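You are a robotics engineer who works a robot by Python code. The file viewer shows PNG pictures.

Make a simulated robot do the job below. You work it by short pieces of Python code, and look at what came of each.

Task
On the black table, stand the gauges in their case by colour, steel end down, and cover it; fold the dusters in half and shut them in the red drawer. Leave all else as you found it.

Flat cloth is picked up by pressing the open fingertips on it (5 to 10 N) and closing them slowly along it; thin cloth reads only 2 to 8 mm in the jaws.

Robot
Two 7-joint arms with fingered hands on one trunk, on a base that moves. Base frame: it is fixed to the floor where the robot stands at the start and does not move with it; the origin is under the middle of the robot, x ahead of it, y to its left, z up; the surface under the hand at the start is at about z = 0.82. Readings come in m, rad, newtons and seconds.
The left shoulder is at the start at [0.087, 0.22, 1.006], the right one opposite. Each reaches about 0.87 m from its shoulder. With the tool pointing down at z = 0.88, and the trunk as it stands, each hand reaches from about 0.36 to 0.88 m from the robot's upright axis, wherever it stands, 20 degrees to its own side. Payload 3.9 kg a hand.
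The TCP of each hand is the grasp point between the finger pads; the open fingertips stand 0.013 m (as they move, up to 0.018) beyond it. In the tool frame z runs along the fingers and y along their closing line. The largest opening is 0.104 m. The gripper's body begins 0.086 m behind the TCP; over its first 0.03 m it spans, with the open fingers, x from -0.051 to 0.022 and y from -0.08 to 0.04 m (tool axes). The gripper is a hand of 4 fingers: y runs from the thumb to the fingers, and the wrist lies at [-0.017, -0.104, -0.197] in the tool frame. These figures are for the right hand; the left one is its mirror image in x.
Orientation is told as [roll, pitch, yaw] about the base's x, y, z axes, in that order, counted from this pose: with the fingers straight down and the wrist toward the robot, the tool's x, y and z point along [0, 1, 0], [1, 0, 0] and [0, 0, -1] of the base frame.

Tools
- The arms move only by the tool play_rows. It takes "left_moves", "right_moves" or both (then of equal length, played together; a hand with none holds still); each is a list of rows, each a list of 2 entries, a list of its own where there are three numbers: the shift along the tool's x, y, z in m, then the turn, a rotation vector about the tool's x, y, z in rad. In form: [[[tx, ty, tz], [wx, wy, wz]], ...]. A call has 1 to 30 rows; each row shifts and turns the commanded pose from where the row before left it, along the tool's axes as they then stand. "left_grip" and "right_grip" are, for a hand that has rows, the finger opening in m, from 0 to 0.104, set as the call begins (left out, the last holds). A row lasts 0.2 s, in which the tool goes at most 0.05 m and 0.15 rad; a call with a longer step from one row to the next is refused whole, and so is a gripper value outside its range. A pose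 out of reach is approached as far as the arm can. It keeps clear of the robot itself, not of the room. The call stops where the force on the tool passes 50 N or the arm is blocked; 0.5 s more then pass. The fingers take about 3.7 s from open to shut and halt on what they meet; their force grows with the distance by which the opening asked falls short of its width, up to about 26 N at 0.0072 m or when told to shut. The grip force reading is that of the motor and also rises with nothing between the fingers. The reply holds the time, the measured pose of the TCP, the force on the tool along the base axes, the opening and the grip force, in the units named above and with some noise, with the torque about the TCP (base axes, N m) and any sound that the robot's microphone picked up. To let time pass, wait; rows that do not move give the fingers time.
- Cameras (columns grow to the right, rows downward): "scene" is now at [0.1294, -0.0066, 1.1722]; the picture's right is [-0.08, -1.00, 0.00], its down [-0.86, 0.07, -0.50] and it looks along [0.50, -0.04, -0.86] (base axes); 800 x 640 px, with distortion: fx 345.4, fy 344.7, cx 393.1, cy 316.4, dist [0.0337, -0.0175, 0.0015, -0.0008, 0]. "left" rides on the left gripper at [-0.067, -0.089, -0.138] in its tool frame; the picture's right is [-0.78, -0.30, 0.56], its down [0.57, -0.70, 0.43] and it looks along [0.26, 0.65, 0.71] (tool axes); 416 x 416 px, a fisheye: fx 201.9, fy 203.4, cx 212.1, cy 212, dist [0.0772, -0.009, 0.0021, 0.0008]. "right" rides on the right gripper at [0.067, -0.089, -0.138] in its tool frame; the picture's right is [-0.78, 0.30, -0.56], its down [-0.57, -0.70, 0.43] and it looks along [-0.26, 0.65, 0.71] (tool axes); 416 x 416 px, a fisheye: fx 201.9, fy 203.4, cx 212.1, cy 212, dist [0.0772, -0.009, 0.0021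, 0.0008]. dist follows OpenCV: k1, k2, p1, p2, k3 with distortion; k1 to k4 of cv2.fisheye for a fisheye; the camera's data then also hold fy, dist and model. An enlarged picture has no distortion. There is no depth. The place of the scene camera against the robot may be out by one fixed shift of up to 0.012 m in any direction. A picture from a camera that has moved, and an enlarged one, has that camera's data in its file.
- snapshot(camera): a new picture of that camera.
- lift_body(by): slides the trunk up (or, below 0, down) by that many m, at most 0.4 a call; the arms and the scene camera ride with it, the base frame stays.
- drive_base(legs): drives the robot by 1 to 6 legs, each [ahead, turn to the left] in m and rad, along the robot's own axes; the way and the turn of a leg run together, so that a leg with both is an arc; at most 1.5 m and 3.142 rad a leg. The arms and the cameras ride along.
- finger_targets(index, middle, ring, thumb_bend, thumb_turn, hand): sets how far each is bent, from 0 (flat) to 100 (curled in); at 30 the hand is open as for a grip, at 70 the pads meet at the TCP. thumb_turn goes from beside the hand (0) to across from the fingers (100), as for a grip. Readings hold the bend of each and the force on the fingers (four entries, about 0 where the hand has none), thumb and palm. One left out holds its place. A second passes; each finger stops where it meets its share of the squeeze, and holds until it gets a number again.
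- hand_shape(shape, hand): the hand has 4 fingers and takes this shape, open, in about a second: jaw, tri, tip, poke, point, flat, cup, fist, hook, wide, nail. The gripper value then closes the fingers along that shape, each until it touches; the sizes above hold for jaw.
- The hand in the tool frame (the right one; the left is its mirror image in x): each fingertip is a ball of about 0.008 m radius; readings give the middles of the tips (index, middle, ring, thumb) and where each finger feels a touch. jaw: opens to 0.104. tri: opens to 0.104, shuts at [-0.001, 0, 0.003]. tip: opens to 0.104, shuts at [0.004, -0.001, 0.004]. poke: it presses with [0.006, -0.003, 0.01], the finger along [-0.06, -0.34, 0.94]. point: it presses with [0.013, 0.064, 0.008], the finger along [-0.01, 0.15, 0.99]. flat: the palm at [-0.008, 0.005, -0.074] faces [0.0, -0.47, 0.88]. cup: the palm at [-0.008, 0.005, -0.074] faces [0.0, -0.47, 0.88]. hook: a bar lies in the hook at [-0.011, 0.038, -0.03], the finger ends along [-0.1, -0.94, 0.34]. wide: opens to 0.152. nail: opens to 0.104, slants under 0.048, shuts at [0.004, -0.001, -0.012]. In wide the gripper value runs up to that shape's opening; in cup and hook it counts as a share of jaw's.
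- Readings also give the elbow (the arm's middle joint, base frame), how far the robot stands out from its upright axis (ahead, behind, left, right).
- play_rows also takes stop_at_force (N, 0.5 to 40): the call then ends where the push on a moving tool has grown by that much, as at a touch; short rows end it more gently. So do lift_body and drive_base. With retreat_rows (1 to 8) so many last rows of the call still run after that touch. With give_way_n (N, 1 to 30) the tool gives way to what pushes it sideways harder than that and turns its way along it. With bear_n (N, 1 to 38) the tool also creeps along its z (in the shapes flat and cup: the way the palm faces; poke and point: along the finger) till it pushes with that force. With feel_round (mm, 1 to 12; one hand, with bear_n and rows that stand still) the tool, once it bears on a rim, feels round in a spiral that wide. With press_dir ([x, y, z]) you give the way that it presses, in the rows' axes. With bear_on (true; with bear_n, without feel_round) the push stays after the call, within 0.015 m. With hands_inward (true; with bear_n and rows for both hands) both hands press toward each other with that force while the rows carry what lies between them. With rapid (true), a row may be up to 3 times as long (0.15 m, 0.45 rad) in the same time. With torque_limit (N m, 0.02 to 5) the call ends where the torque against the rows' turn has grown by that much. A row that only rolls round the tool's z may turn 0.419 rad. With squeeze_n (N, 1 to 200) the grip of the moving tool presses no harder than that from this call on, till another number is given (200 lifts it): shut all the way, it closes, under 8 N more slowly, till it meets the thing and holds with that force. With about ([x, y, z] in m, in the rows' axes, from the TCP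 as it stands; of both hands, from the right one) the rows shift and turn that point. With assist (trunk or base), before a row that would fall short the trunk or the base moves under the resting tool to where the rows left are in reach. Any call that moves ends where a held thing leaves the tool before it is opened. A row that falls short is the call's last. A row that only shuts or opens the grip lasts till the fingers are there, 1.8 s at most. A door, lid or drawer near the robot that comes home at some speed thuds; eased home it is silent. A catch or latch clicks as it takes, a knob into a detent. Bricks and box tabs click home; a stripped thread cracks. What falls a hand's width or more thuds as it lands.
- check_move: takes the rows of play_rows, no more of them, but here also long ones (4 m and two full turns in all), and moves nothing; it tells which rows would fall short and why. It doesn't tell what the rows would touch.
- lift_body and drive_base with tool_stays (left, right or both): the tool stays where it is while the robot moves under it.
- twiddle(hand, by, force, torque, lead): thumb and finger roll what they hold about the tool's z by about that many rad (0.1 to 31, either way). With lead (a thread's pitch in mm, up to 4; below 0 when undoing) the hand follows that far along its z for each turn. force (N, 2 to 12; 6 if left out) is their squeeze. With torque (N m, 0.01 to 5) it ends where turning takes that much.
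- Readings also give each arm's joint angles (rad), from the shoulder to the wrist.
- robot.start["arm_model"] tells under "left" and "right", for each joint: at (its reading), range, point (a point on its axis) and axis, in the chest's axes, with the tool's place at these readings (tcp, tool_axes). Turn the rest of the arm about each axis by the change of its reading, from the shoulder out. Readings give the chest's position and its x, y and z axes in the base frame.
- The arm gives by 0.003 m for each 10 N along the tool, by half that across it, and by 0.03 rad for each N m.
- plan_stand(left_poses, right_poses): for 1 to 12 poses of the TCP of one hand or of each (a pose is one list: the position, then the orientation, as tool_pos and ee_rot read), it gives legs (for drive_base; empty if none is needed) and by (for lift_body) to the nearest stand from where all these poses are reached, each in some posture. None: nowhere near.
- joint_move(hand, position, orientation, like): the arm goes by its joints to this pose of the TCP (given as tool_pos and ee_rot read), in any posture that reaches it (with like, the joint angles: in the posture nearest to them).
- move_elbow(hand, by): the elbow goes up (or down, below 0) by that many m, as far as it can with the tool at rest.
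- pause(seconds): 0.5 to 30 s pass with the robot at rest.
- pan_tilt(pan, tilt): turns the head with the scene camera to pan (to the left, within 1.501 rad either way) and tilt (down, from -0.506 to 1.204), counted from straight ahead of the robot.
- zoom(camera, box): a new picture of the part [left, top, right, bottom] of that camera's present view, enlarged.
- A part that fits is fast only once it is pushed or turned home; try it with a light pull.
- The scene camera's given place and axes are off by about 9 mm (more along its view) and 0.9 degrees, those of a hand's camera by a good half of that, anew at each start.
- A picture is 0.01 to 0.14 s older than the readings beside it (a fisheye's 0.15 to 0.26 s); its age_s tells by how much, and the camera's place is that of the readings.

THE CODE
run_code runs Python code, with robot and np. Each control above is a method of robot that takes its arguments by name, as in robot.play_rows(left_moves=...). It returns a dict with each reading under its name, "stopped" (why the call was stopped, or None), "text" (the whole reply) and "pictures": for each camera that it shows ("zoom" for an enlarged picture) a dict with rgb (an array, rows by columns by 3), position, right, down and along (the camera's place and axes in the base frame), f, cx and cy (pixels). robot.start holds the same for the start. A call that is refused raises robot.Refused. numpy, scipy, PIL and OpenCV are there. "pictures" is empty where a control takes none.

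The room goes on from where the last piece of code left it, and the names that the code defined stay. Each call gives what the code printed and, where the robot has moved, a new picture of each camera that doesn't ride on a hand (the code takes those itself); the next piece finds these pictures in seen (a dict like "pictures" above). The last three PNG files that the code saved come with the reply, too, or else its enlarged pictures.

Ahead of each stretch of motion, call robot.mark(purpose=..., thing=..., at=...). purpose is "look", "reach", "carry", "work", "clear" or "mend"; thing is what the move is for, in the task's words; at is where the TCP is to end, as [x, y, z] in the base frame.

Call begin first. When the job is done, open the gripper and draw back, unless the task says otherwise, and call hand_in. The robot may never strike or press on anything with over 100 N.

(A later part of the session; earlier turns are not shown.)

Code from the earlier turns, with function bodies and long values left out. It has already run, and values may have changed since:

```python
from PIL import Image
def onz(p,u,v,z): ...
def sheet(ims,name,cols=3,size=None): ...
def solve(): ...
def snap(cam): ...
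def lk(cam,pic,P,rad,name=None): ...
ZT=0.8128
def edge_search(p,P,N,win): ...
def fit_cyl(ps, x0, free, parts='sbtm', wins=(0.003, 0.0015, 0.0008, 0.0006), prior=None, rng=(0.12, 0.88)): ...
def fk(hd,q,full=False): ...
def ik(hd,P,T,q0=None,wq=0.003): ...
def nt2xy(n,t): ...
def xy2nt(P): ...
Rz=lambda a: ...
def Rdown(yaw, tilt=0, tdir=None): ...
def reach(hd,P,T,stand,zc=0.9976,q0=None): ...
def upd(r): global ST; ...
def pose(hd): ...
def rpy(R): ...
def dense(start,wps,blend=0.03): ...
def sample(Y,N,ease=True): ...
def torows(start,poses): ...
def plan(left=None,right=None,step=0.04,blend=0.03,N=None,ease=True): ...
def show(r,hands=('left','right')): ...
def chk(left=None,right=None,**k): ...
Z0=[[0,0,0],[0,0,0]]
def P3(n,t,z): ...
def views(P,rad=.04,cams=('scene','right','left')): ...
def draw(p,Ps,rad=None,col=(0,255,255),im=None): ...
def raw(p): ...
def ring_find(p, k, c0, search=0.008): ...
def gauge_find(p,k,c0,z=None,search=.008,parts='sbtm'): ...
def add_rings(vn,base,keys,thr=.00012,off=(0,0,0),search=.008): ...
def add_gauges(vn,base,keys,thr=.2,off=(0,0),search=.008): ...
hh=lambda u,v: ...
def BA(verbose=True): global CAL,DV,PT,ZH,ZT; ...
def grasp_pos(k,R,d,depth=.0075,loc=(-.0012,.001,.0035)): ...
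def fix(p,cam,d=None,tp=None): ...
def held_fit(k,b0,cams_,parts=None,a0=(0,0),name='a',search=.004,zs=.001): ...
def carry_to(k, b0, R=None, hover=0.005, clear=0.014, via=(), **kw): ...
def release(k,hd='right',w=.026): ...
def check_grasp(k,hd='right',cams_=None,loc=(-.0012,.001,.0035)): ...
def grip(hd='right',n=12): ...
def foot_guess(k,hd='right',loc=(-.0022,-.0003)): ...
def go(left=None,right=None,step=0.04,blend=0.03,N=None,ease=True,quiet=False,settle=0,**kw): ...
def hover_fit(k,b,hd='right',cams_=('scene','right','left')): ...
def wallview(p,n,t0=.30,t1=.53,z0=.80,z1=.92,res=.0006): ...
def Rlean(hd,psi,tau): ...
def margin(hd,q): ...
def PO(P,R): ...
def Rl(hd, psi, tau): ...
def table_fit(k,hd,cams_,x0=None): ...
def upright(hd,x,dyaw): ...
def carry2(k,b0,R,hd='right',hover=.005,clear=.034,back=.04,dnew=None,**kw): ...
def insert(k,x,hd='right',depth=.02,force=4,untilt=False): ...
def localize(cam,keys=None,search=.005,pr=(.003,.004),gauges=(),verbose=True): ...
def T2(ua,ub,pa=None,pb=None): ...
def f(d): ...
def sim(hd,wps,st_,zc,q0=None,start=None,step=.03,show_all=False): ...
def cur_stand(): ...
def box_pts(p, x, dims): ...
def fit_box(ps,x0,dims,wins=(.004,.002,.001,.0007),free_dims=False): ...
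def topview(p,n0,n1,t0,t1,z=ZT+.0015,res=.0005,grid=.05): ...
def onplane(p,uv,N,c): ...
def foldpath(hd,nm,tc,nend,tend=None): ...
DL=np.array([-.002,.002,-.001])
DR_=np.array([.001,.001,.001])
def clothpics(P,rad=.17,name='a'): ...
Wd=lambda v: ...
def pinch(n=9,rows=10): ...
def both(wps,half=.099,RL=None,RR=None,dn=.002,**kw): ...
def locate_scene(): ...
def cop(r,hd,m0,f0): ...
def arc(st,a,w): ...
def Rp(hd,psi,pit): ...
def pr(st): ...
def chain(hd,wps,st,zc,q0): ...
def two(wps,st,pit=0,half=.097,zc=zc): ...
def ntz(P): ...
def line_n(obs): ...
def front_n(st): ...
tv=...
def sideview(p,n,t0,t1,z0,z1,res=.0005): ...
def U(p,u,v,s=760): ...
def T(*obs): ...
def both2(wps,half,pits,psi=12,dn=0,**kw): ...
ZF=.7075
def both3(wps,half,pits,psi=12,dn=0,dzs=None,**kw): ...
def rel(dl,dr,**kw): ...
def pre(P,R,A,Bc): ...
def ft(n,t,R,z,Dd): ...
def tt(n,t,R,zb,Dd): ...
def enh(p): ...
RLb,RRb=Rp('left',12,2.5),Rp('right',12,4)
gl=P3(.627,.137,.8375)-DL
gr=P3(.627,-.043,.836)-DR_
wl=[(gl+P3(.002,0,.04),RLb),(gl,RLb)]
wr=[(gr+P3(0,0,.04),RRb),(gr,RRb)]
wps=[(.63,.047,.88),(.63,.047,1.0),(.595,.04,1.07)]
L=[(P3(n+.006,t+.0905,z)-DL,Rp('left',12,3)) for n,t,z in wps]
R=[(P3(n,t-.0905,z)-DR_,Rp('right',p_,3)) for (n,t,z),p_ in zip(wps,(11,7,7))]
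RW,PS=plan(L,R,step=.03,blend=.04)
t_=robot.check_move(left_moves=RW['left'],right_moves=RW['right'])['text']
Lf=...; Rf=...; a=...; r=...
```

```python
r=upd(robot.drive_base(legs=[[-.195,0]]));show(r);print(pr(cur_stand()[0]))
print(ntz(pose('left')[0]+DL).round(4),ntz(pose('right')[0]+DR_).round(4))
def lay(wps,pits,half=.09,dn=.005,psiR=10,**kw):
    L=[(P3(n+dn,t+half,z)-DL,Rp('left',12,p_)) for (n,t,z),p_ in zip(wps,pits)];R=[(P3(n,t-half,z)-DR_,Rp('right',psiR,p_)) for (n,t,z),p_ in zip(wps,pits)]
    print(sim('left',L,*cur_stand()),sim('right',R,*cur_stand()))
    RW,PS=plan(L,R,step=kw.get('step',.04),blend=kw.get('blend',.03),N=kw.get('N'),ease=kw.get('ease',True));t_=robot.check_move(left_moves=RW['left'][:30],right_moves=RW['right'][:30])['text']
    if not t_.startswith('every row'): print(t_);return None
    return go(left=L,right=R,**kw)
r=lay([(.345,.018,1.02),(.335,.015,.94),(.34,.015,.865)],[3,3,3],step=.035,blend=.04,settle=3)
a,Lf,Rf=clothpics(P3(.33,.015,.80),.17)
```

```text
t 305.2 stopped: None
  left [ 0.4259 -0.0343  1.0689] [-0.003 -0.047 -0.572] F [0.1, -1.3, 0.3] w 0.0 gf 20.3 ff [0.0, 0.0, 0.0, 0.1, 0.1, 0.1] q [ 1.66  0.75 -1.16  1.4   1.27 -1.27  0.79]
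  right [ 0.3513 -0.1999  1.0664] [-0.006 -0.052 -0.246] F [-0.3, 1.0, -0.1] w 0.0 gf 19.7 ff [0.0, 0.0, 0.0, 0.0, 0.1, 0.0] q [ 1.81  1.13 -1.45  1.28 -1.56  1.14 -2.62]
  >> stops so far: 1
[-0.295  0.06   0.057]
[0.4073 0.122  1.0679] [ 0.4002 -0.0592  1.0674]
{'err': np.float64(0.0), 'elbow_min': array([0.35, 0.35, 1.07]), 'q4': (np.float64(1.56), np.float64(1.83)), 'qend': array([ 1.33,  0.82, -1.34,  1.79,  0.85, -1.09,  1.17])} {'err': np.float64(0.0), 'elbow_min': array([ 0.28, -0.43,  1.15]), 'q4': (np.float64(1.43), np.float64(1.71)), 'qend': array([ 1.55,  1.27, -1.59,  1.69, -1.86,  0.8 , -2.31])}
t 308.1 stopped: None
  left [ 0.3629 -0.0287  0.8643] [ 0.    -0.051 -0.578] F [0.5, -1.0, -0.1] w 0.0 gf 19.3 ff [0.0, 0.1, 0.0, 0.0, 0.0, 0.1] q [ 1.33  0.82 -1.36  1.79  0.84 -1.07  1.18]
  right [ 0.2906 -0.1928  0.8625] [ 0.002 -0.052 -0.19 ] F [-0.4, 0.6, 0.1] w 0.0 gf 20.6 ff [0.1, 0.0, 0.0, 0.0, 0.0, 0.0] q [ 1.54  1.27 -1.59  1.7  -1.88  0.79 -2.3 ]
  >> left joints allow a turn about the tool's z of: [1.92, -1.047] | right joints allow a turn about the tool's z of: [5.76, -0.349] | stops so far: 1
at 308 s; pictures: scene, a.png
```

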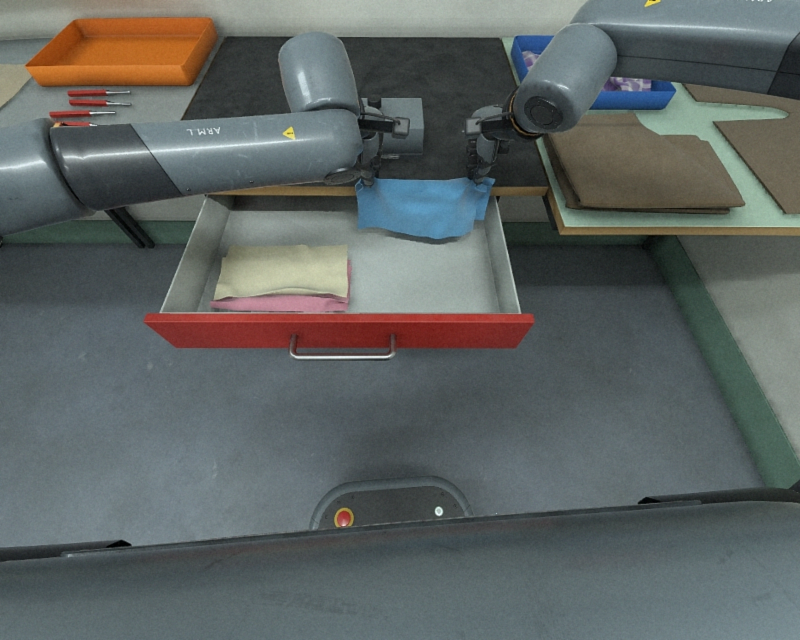

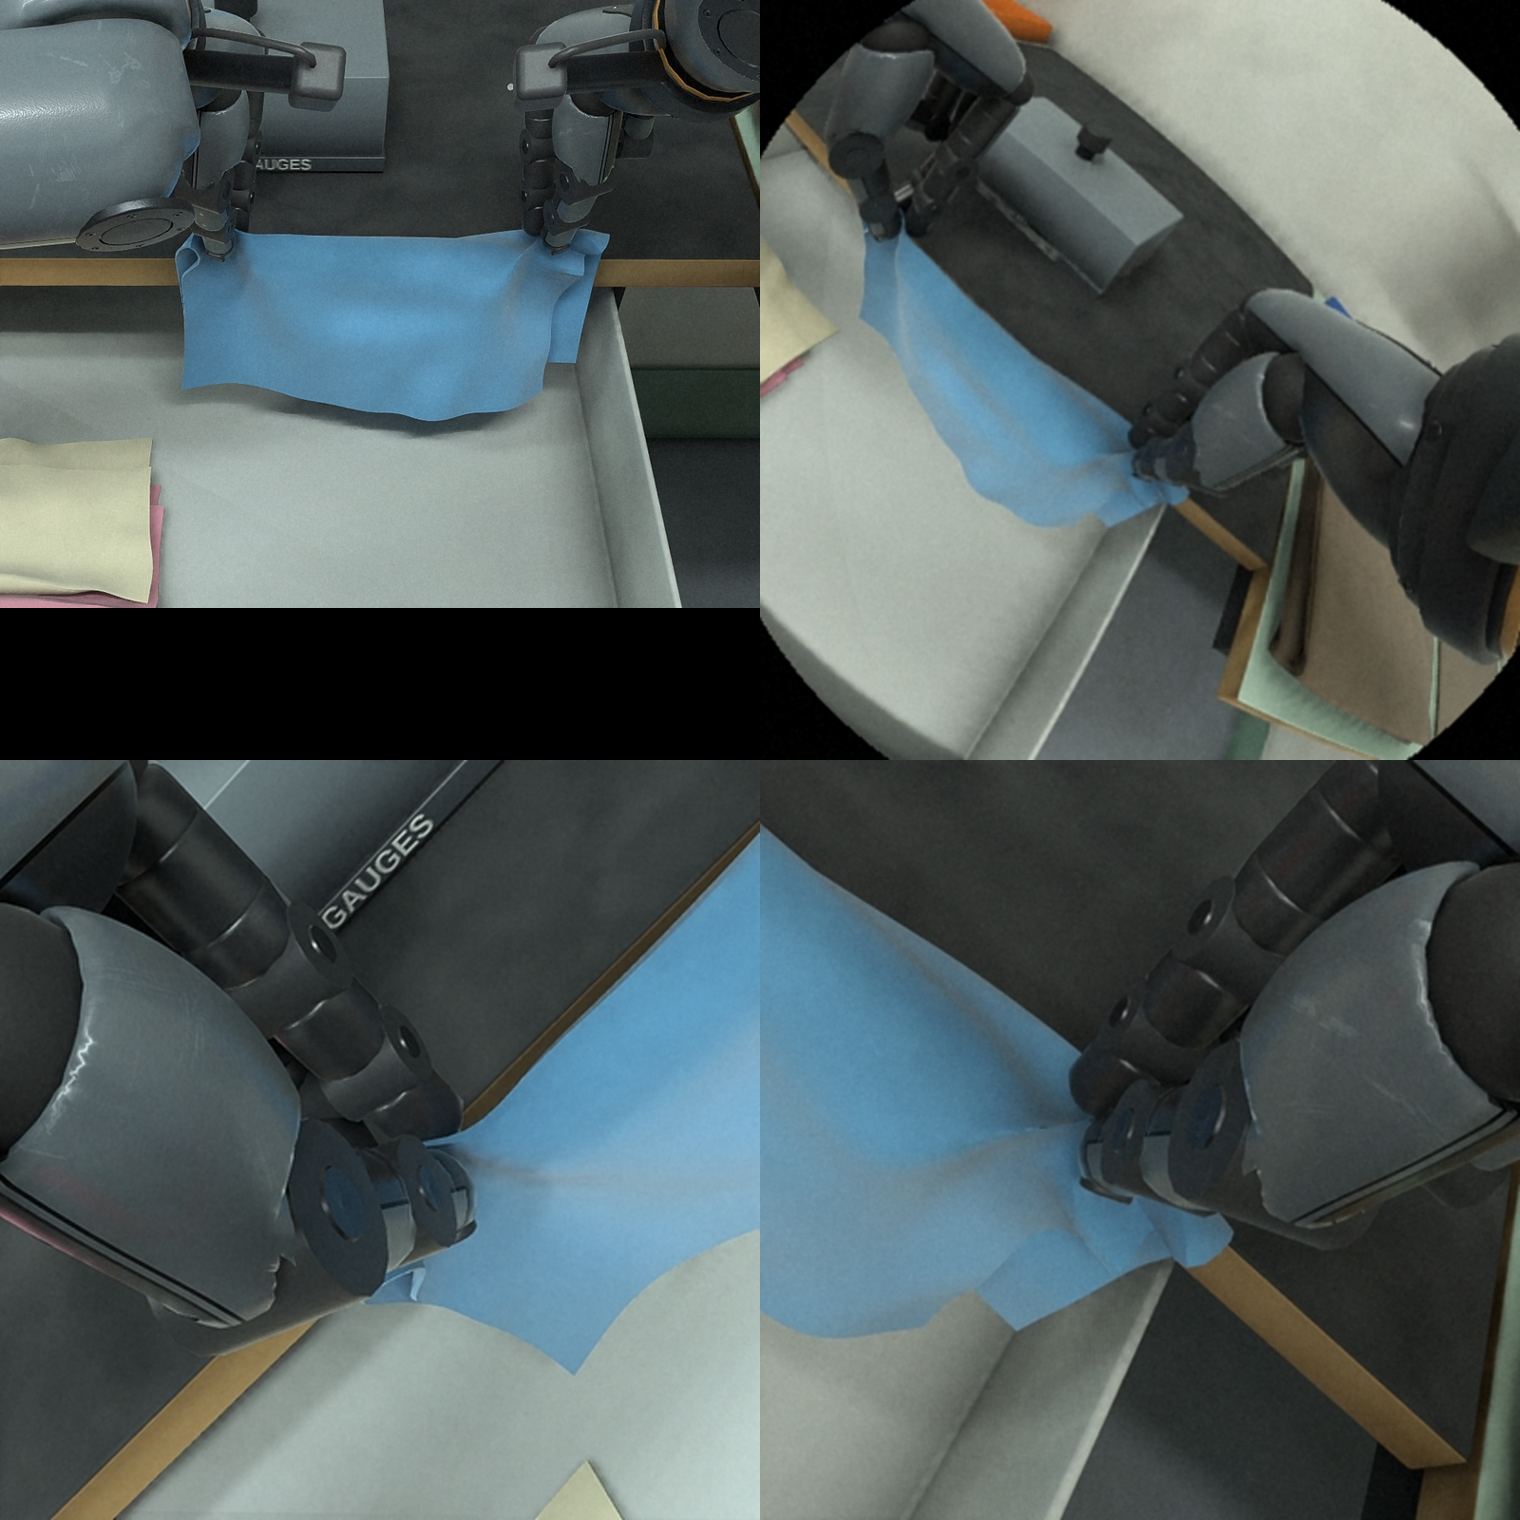

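```python
r=lay([(.342,.016,.845),(.342,.016,.821),(.30,.016,.814),(.258,.016,.788),(.222,.016,.753),(.202,.016,.729)],[3,3,3,2,1,0],step=.018,blend=.012,settle=2)
a,Lf,Rf=clothpics(P3(.25,.015,.71),.17)
sheet([tv(p,.10,.40,-.16,.19,z=ZF+.002) for p in (a,Lf,Rf)],'tv2',3)
```

```text
{'err': np.float64(0.0), 'elbow_min': array([0.31, 0.39, 1.  ]), 'q4': (np.float64(1.76), np.float64(2.09)), 'qend': array([ 1.04,  0.88, -1.53,  2.09,  0.4 , -1.13,  1.49])} {'err': np.float64(0.0), 'elbow_min': array([ 0.26, -0.45,  1.12]), 'q4': (np.float64(1.68), np.float64(2.09)), 'qend': array([ 1.32,  1.31, -1.66,  2.09, -2.42,  0.84, -1.77])}
t 312.0 stopped: None
  left [0.2328 0.0226 0.731 ] [-0.001  0.    -0.572] F [0.6, -1.5, -0.1] w 0.0 gf 20.4 ff [0.1, 0.1, 0.1, 0.0, 0.0, 0.1] q [ 1.03  0.88 -1.52  2.1   0.41 -1.14  1.48]
  right [ 0.1607 -0.1425  0.7284] [-0.002  0.002 -0.197] F [-0.1, 0.5, 0.4] w 0.0 gf 20.0 ff [0.0, 0.0, 0.1, 0.0, 0.0, 0.0] q [ 1.34  1.31 -1.68  2.1  -2.41  0.84 -1.76]
  >> left joints allow a turn about the tool's z of: [0.873, -1.047] | right joints allow a turn about the tool's z of: [5.585, -0.524] | stops so far: 1
at 312 s; pictures: scene, a.png, tv2.png
```

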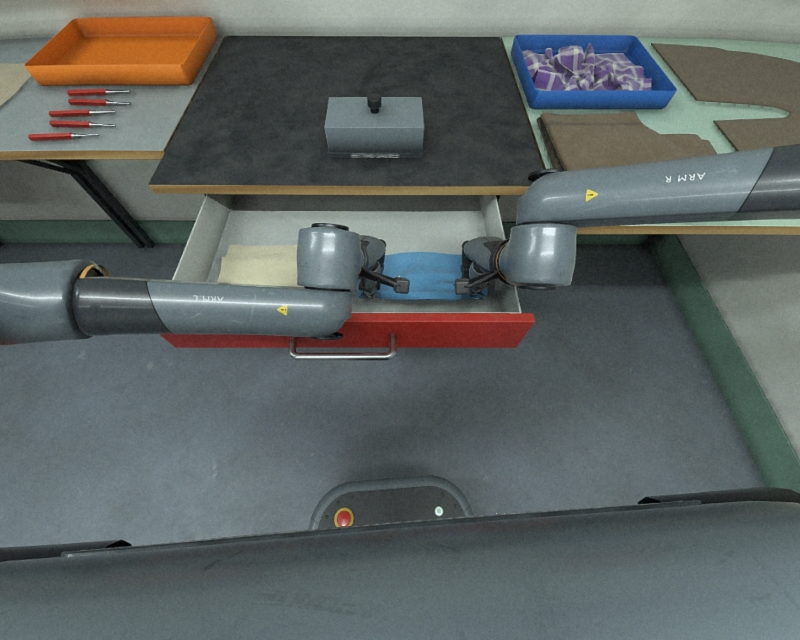

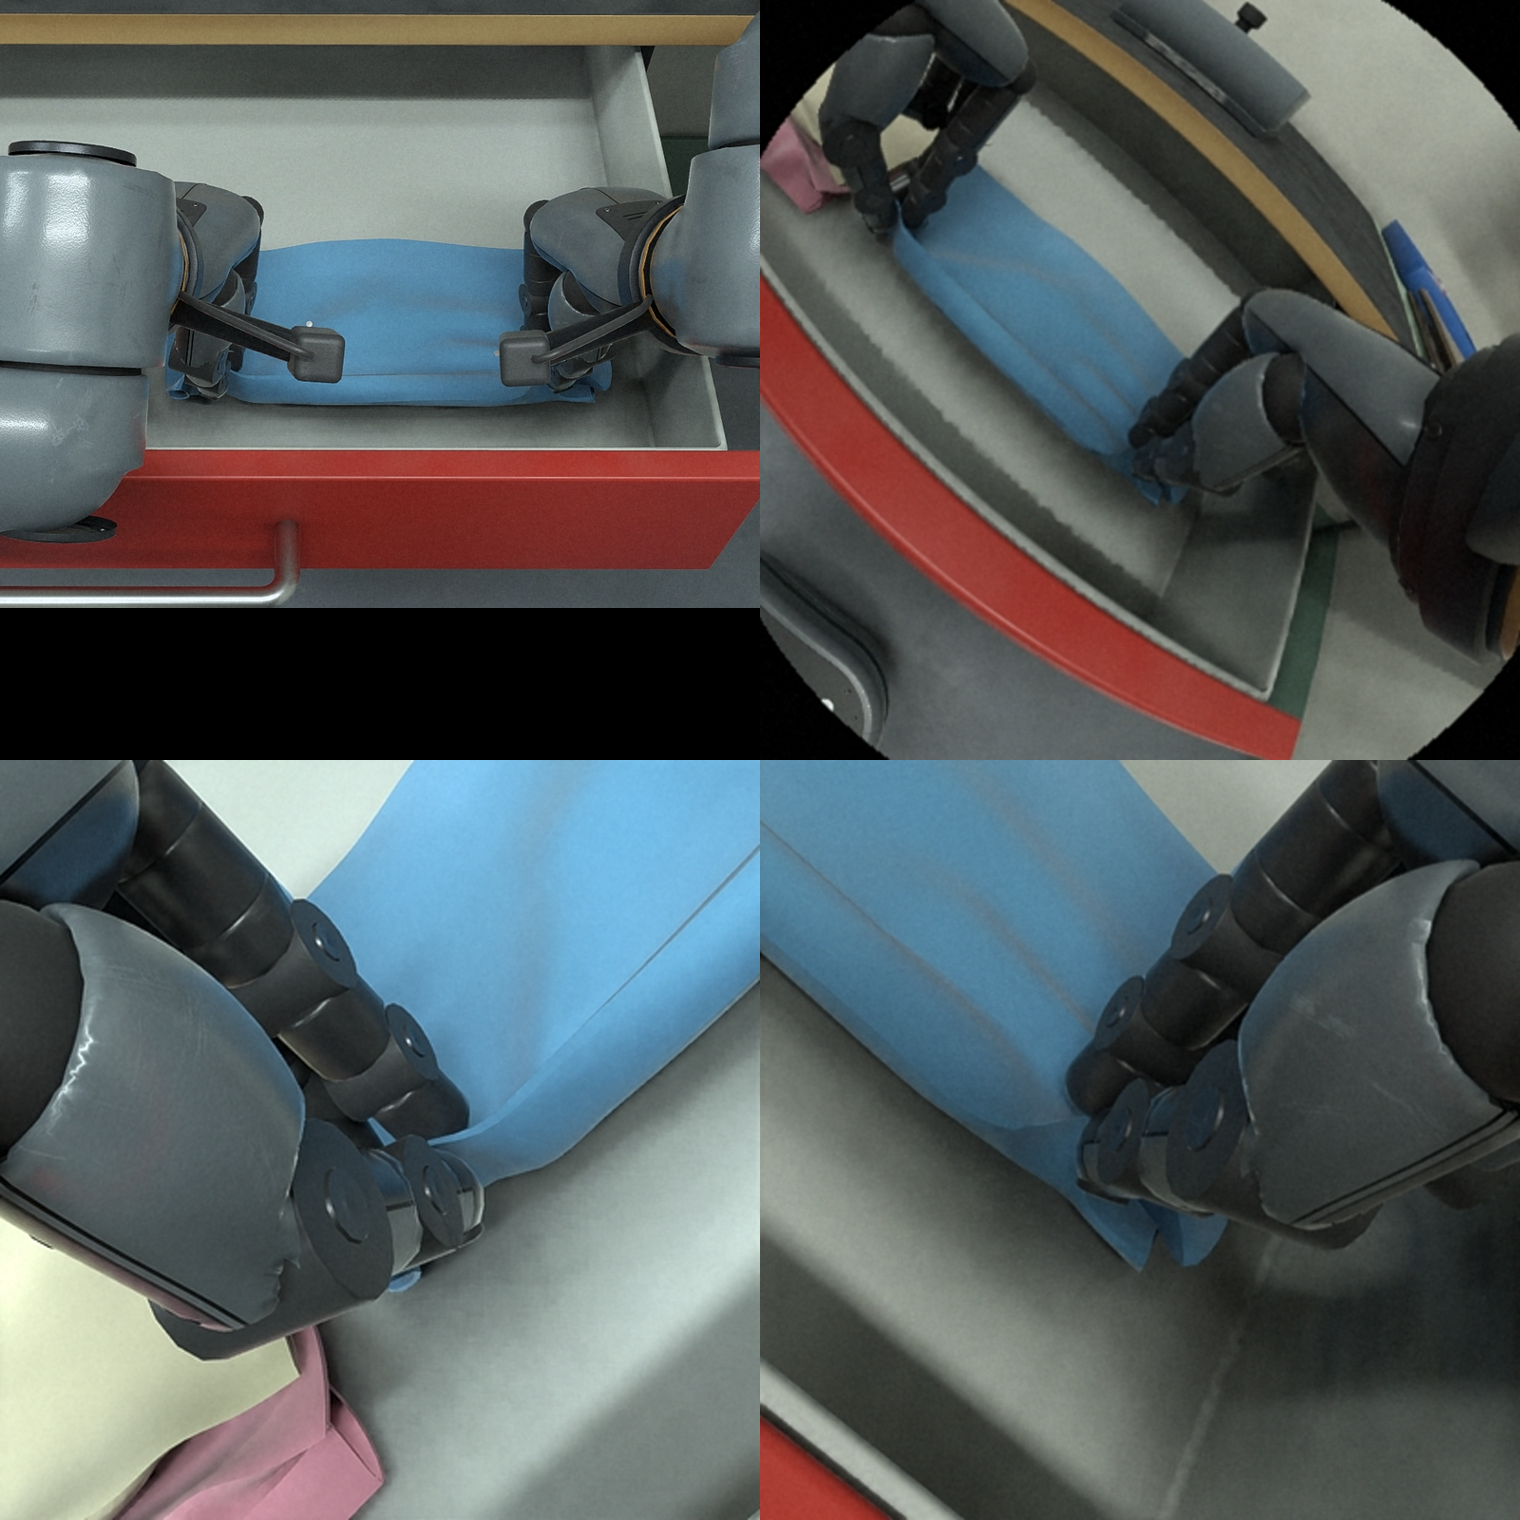

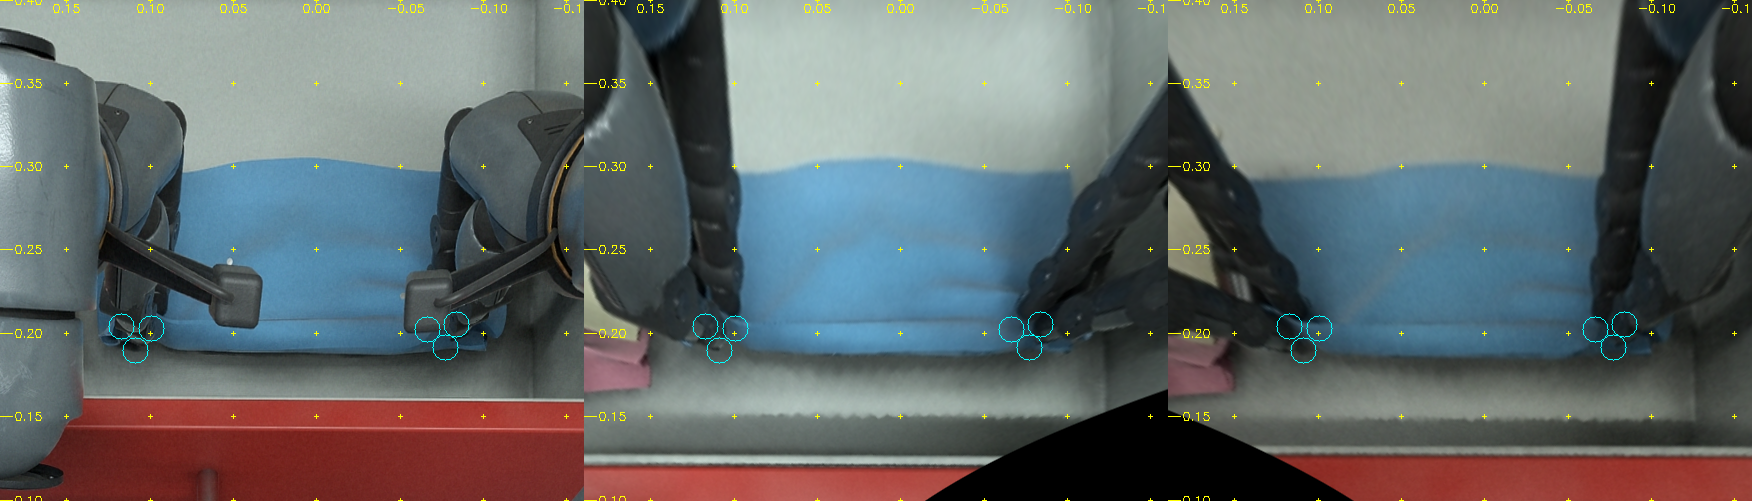

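```python
robot.mark(purpose='clear',thing='blue duster',at=P3(.19,.016,.85).tolist())
r=lay([(.190,.016,.729)],[0],N=4,ease=False,left_grip=.034,right_grip=.034,quiet=True)
r=lay([(.189,.016,.76),(.195,.02,.85)],[0,0],step=.035,blend=.02,settle=2)
a,Lf,Rf=clothpics(P3(.23,.015,.71),.17)
sheet([tv(p,.10,.40,-.16,.19,z=ZF+.002) for p in (a,Lf,Rf)],'tv2',3)
```

```text
{'err': np.float64(0.0), 'elbow_min': array([0.31, 0.39, 1.  ]), 'q4': (np.float64(2.11), np.float64(2.13)), 'qend': array([ 1.02,  0.89, -1.53,  2.13,  0.38, -1.16,  1.5 ])} {'err': np.float64(0.0), 'elbow_min': array([ 0.26, -0.45,  1.12]), 'q4': (np.float64(2.11), np.float64(2.14)), 'qend': array([ 1.34,  1.33, -1.68,  2.14, -2.44,  0.86, -1.73])}
{'err': np.float64(0.0), 'elbow_min': array([0.31, 0.39, 1.01]), 'q4': (np.float64(2.19), np.float64(2.31)), 'qend': array([ 1.2 ,  1.02, -1.34,  2.31,  0.71, -1.29,  1.41])} {'err': np.float64(0.0), 'elbow_min': array([ 0.25, -0.46,  1.13]), 'q4': (np.float64(2.18), np.float64(2.22)), 'qend': array([ 1.55,  1.51, -1.59,  2.22, -2.05,  0.94, -1.99])}
t 315.0 stopped: None
  left [0.228  0.0288 0.8518] [-0.004  0.    -0.572] F [0.5, -0.4, 0.1] w 0.0335 gf 0.1 ff [0.0, 0.0, 0.0, 0.0, 0.1, 0.1] q [ 1.21  1.02 -1.36  2.31  0.72 -1.28  1.42]
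  right [ 0.1553 -0.1369  0.85  ] [ 0.004 -0.002 -0.197] F [-0.5, 0.1, -0.1] w 0.0338 gf 0.0 ff [0.1, 0.0, 0.0, 0.1, 0.1, 0.0] q [ 1.54  1.51 -1.58  2.23 -2.05  0.94 -1.98]
  >> left joints allow a turn about the tool's z of: [4.189, -1.222] | right joints allow a turn about the tool's z of: [5.585, -0.524] | stops so far: 1
at 315 s; pictures: scene, a.png, tv2.png
```

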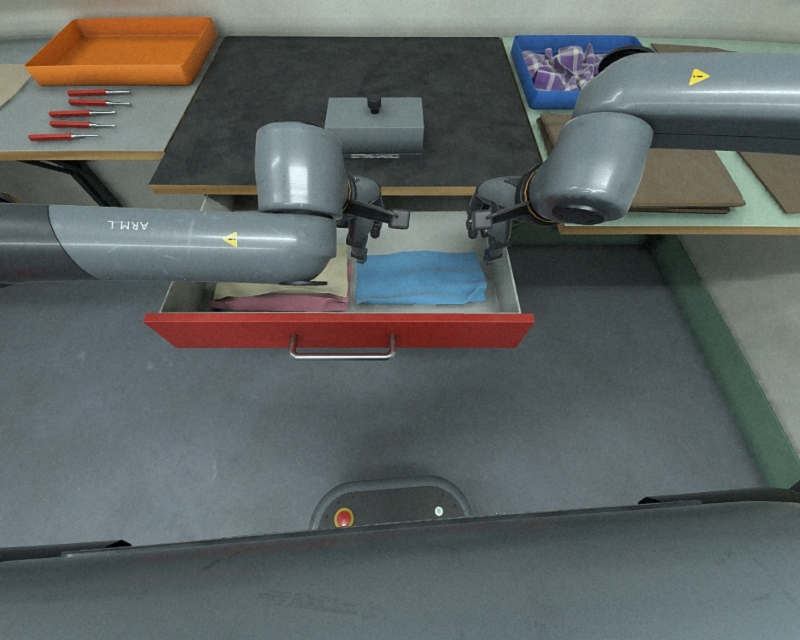

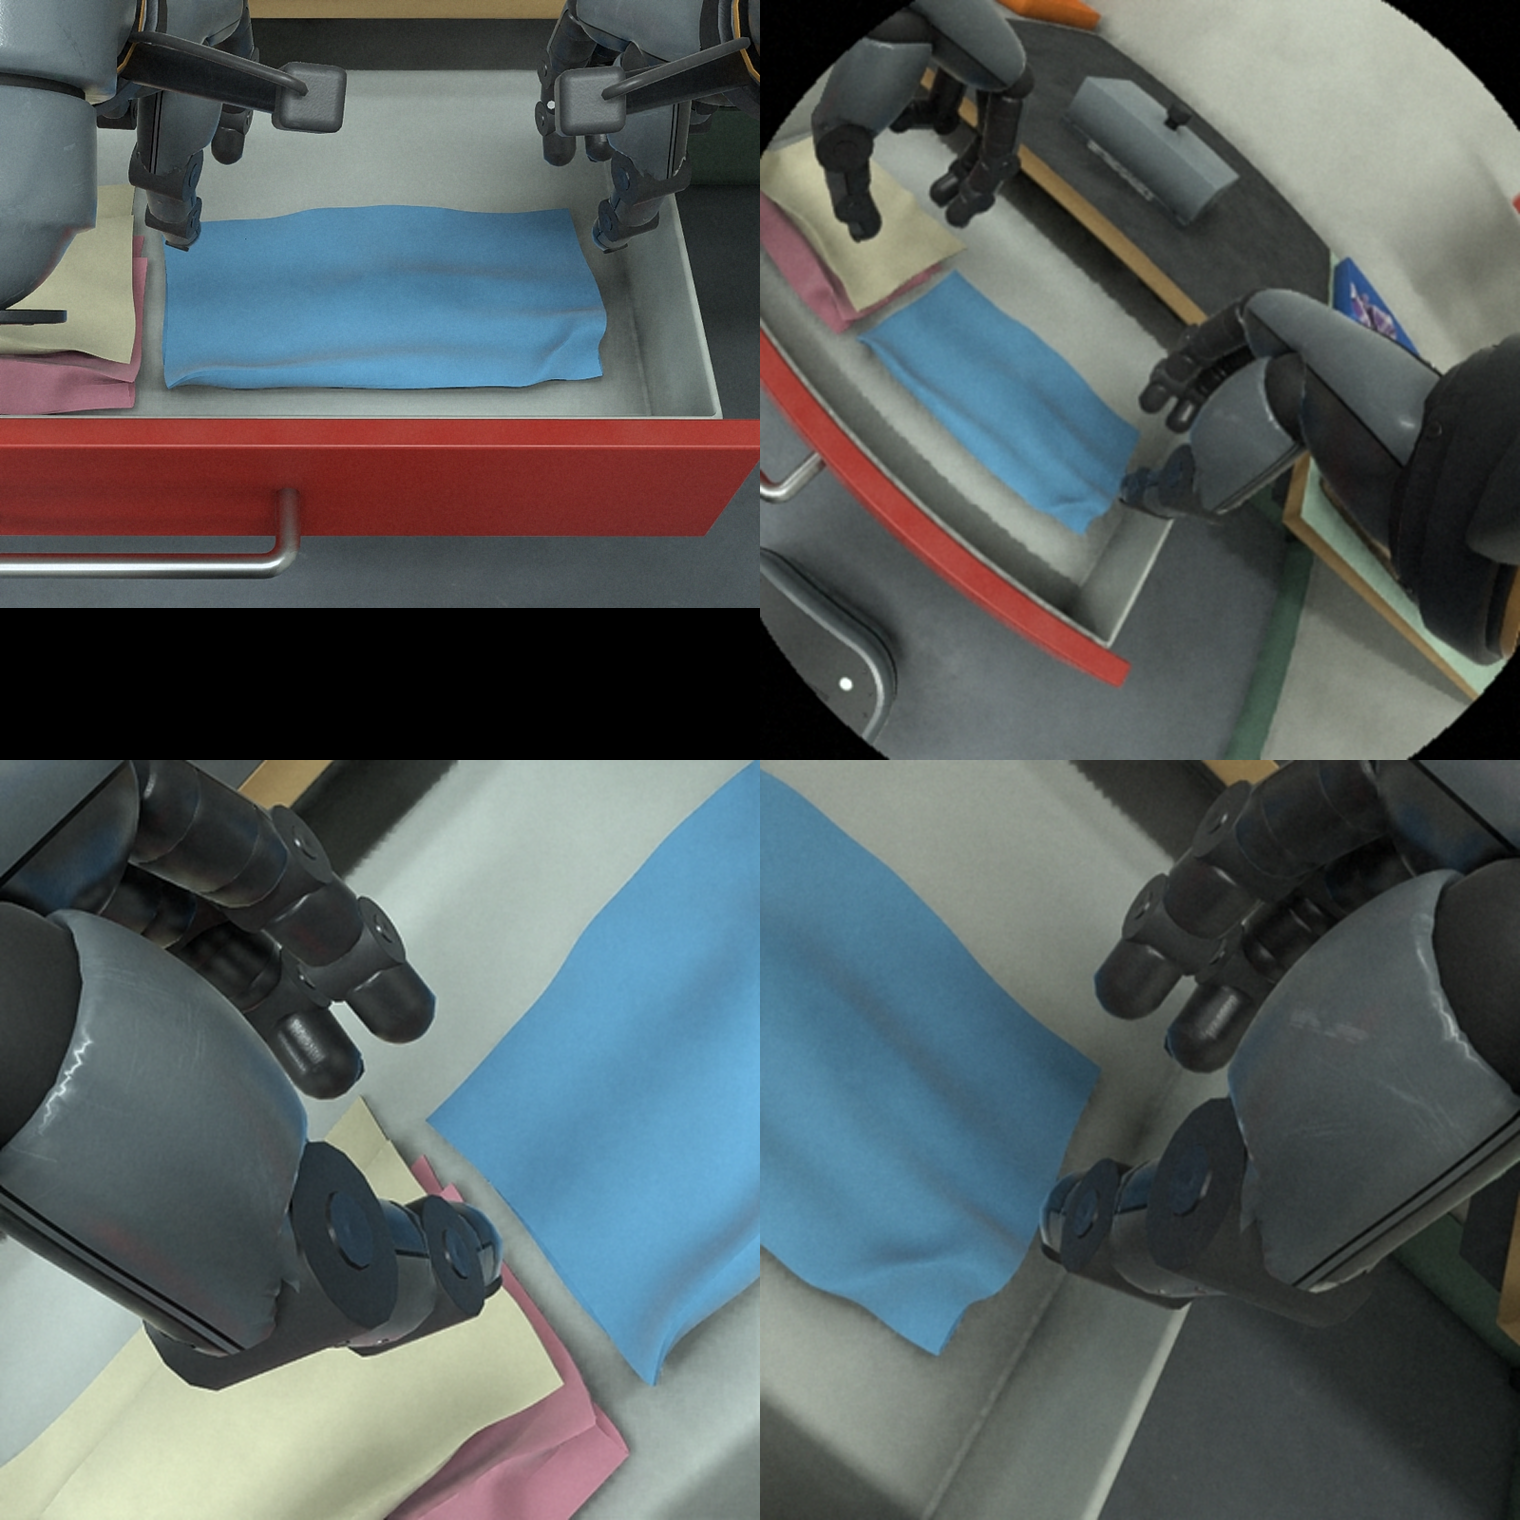

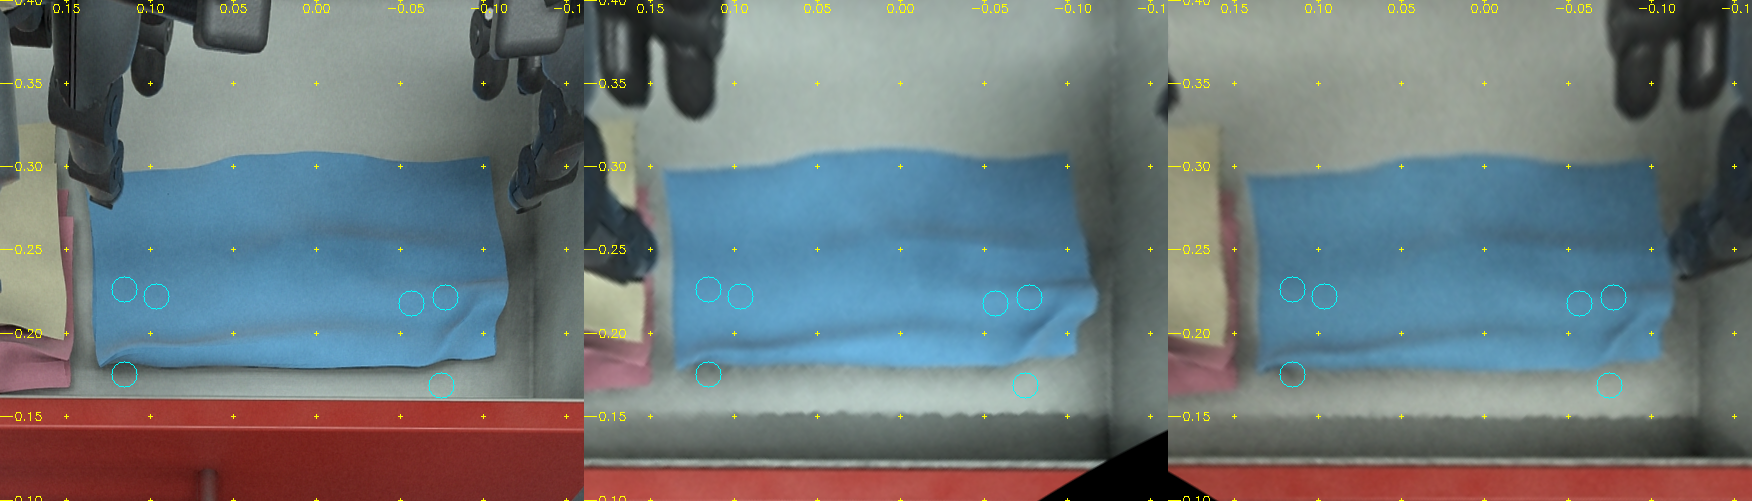

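```python
Sf=snap('scene')
zz=[lk('left',Lf,P3(.28,.12,.71),.04),lk('left',Lf,P3(.295,.02,.71),.05),lk('right',Rf,P3(.285,-.085,.71),.04),
    lk('right',Rf,P3(.24,.125,.71),.07),lk('scene',Sf,P3(.25,-.085,.71),.06),lk('scene',Sf,P3(.29,.03,.71),.06)]
sheet([enh(p) for p in zz],'z',3,620)
```

```text
at 315 s; pictures: z.png
```

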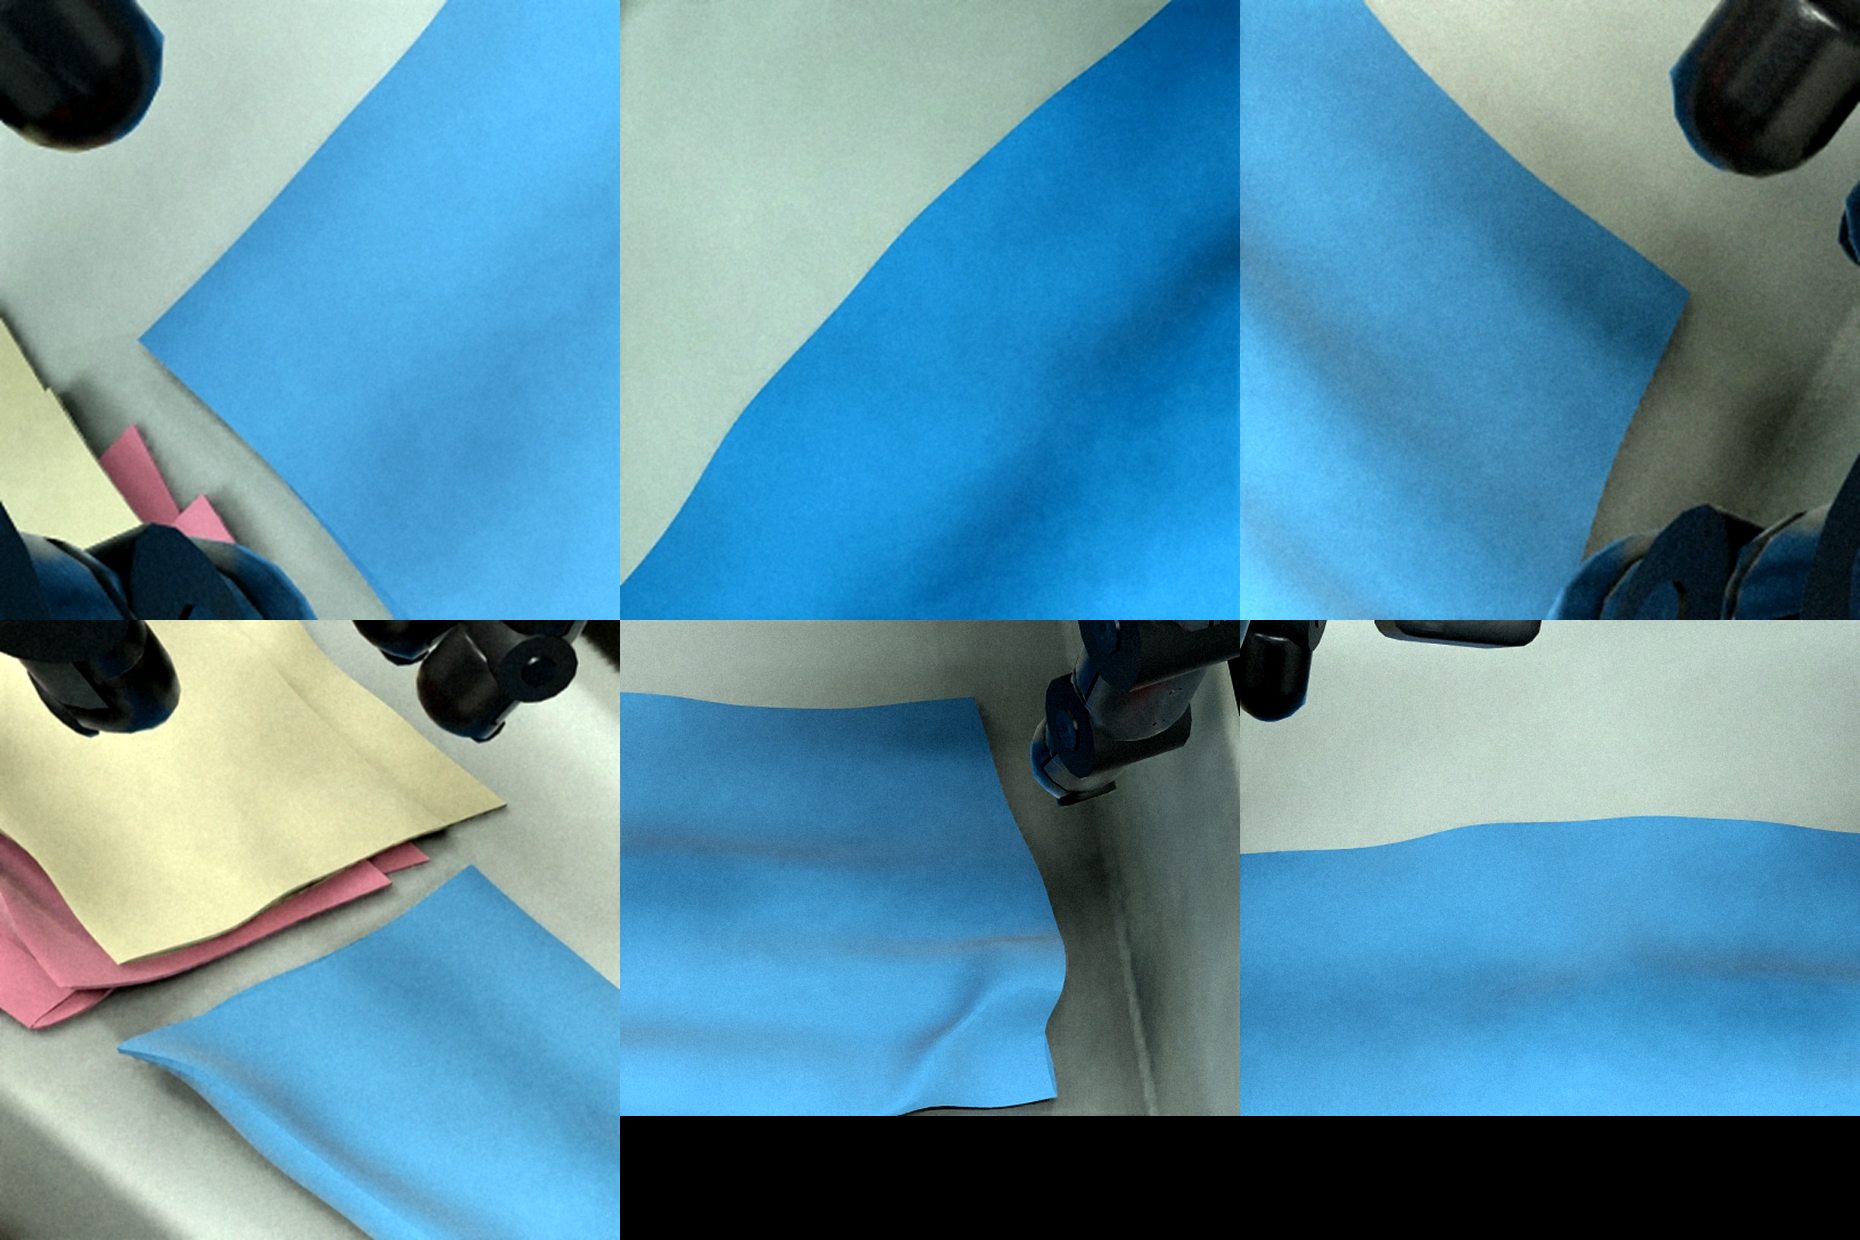

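```python
Sf=snap('scene')
fr=[ntz(onz(Sf,u,v,.792)).round(3) for u,v in[(146,322),(534,322),(147,314),(531,314)]];print(fr)
RP=Rp('right',0,40)
wl=[(P3(.19,.25,.91),Rp('left',10,0)),(P3(.16,.38,.93),Rp('left',8,0))]
wr=[(P3(.10,-.05,.86),Rp('right',6,10)),(P3(.055,-.02,.83),Rp('right',3,22)),(P3(.055,-.005,.76),Rp('right',0,35)),(P3(.07,0,.724),RP)]
RW,PS=plan(wl,wr,step=.035,blend=.03);t_=robot.check_move(left_moves=RW['left'],right_moves=RW['right'])['text'];print(t_)
chk(right=wr+[(P3(.365,0,.724),RP)],step=.049)
print(sim('left',wl,*cur_stand()),sim('right',wr+[(P3(.365,0,.724),RP)],*cur_stand()))
```

```text
[array([0.098, 0.434, 0.792]), array([ 0.095, -0.148,  0.792]), array([0.112, 0.438, 0.792]), array([ 0.109, -0.146,  0.792])]
right hand would fall short: row 3, 4, 5, 6, 7, 8, 9 (row 3: joint 4 at its end (1 is at the shoulder); short by 0.019 m and 0.035 rad; another posture of the arm reaches the last pose; with assist the robot looks for a place from which the rows are in reach)
left fingertips at the last pose, as now bent (base frame): [[0.304, 0.278, 0.926], [0.313, 0.295, 0.926], [0.295, 0.327, 0.984], [0.263, 0.31, 0.927]]
right fingertips at the last pose, as now bent (base frame): [[0.089, -0.024, 0.737], [0.082, -0.043, 0.737], [0.017, -0.039, 0.76], [0.049, -0.019, 0.705]]
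14 rows: right hand would fall short: row 3, 4, 5, 6 (row 3: joint 4 at its end (1 is at the shoulder); short by 0.042 m and 0.105 rad; another posture of the arm reaches the last pose; with assist the robot looks for a place from which the rows are in reach)
right fingertips at the last pose, as now bent (base frame): [[0.365, -0.13, 0.737], [0.358, -0.148, 0.737], [0.293, -0.144, 0.761], [0.325, -0.124, 0.705]]
{'err': np.float64(0.0006), 'elbow_min': array([0.09, 0.51, 1.02]), 'q4': (np.float64(2.37), np.float64(2.48)), 'qend': array([-0.09,  1.36,  0.22,  2.45,  1.17, -1.29,  0.63])} {'err': np.float64(0.0319), 'elbow_min': array([ 0.29, -0.01,  1.12]), 'q4': (np.float64(1.57), np.float64(2.48)), 'qend': array([ 1.85,  0.19, -2.54,  1.57, -2.76,  1.21, -0.34])}
at 315 s; pictures: scene
```

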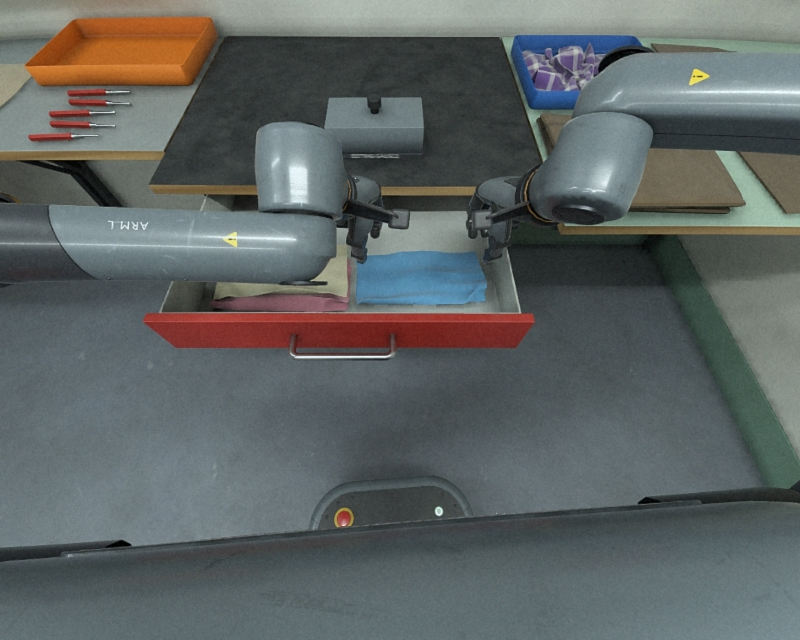

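```python
hb=[ntz(onz(Sf,u,v,.745)).round(4) for u,v in[(300,357),(343,357),(385,357)]];print(hb)
zb=lk('scene',Sf,P3(.056,.14,.745),.11);Image.fromarray(draw(zb,[P3(.055,t,.745) for t in np.linspace(.075,.21,8)])).save('z.png')
wl=[(P3(.20,.27,.91),Rp('left',10,0)),(P3(.19,.42,.93),Rp('left',6,0))]
for pit in(25,30,35):
    RH=Rp('right',0,pit);Hg=P3(.055,.13,.745)+RH@np.array([0,-.004,.007])-DR_
    wr=[(P3(.13,.03,.86),Rp('right',6,5)),(P3(.055,.115,.835),Rp('right',2,14)),(Hg+P3(-.004,0,.035),Rp('right',0,pit-3)),(Hg,RH)]
    RW,PS=plan(wl,wr,step=.035,blend=.03);print(pit,robot.check_move(left_moves=RW['left'],right_moves=RW['right'])['text'].split('\n')[0]);print(sim('right',wr,*cur_stand()))
print(sim('left',wl,*cur_stand()))
```

```text
[array([0.0598, 0.2117, 0.745 ]), array([0.0593, 0.1442, 0.745 ]), array([0.0589, 0.078 , 0.745 ])]
25 every row is in reach
{'err': np.float64(0.0), 'elbow_min': array([ 0.37, -0.18,  1.05]), 'q4': (np.float64(2.1), np.float64(2.39)), 'qend': array([ 1.48,  0.21, -1.8 ,  2.1 , -2.73,  1.96, -0.83])}
30 right hand would fall short: row 10, 11, 12 (row 10: the arm would meet the robot's body; short by 0.023 m and 0.07 rad; another posture of the arm reaches the last pose; with assist the robot looks for a place from which the rows are in reach)
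{'err': np.float64(0.0001), 'elbow_min': array([ 0.37, -0.13,  1.07]), 'q4': (np.float64(2.04), np.float64(2.39)), 'qend': array([ 1.62,  0.07, -1.9 ,  2.04, -2.63,  1.98, -0.65])}
35 right hand would fall short: row 10, 11, 12, 13 (row 10: the arm would meet the robot's body; short by 0.013 m and 0.07 rad; another posture of the arm reaches the last pose; with assist the robot looks for a place from which the rows are in reach)
{'err': np.float64(0.0001), 'elbow_min': array([ 0.35, -0.08,  1.09]), 'q4': (np.float64(1.97), np.float64(2.39)), 'qend': array([ 1.74, -0.07, -1.99,  1.97, -2.51,  1.98, -0.49])}
{'err': np.float64(0.0), 'elbow_min': array([0.29, 0.43, 1.08]), 'q4': (np.float64(2.36), np.float64(2.47)), 'qend': array([ 1.16,  2.02, -1.24,  2.37,  1.39, -0.74,  0.69])}
at 315 s; pictures: scene, z.png
```

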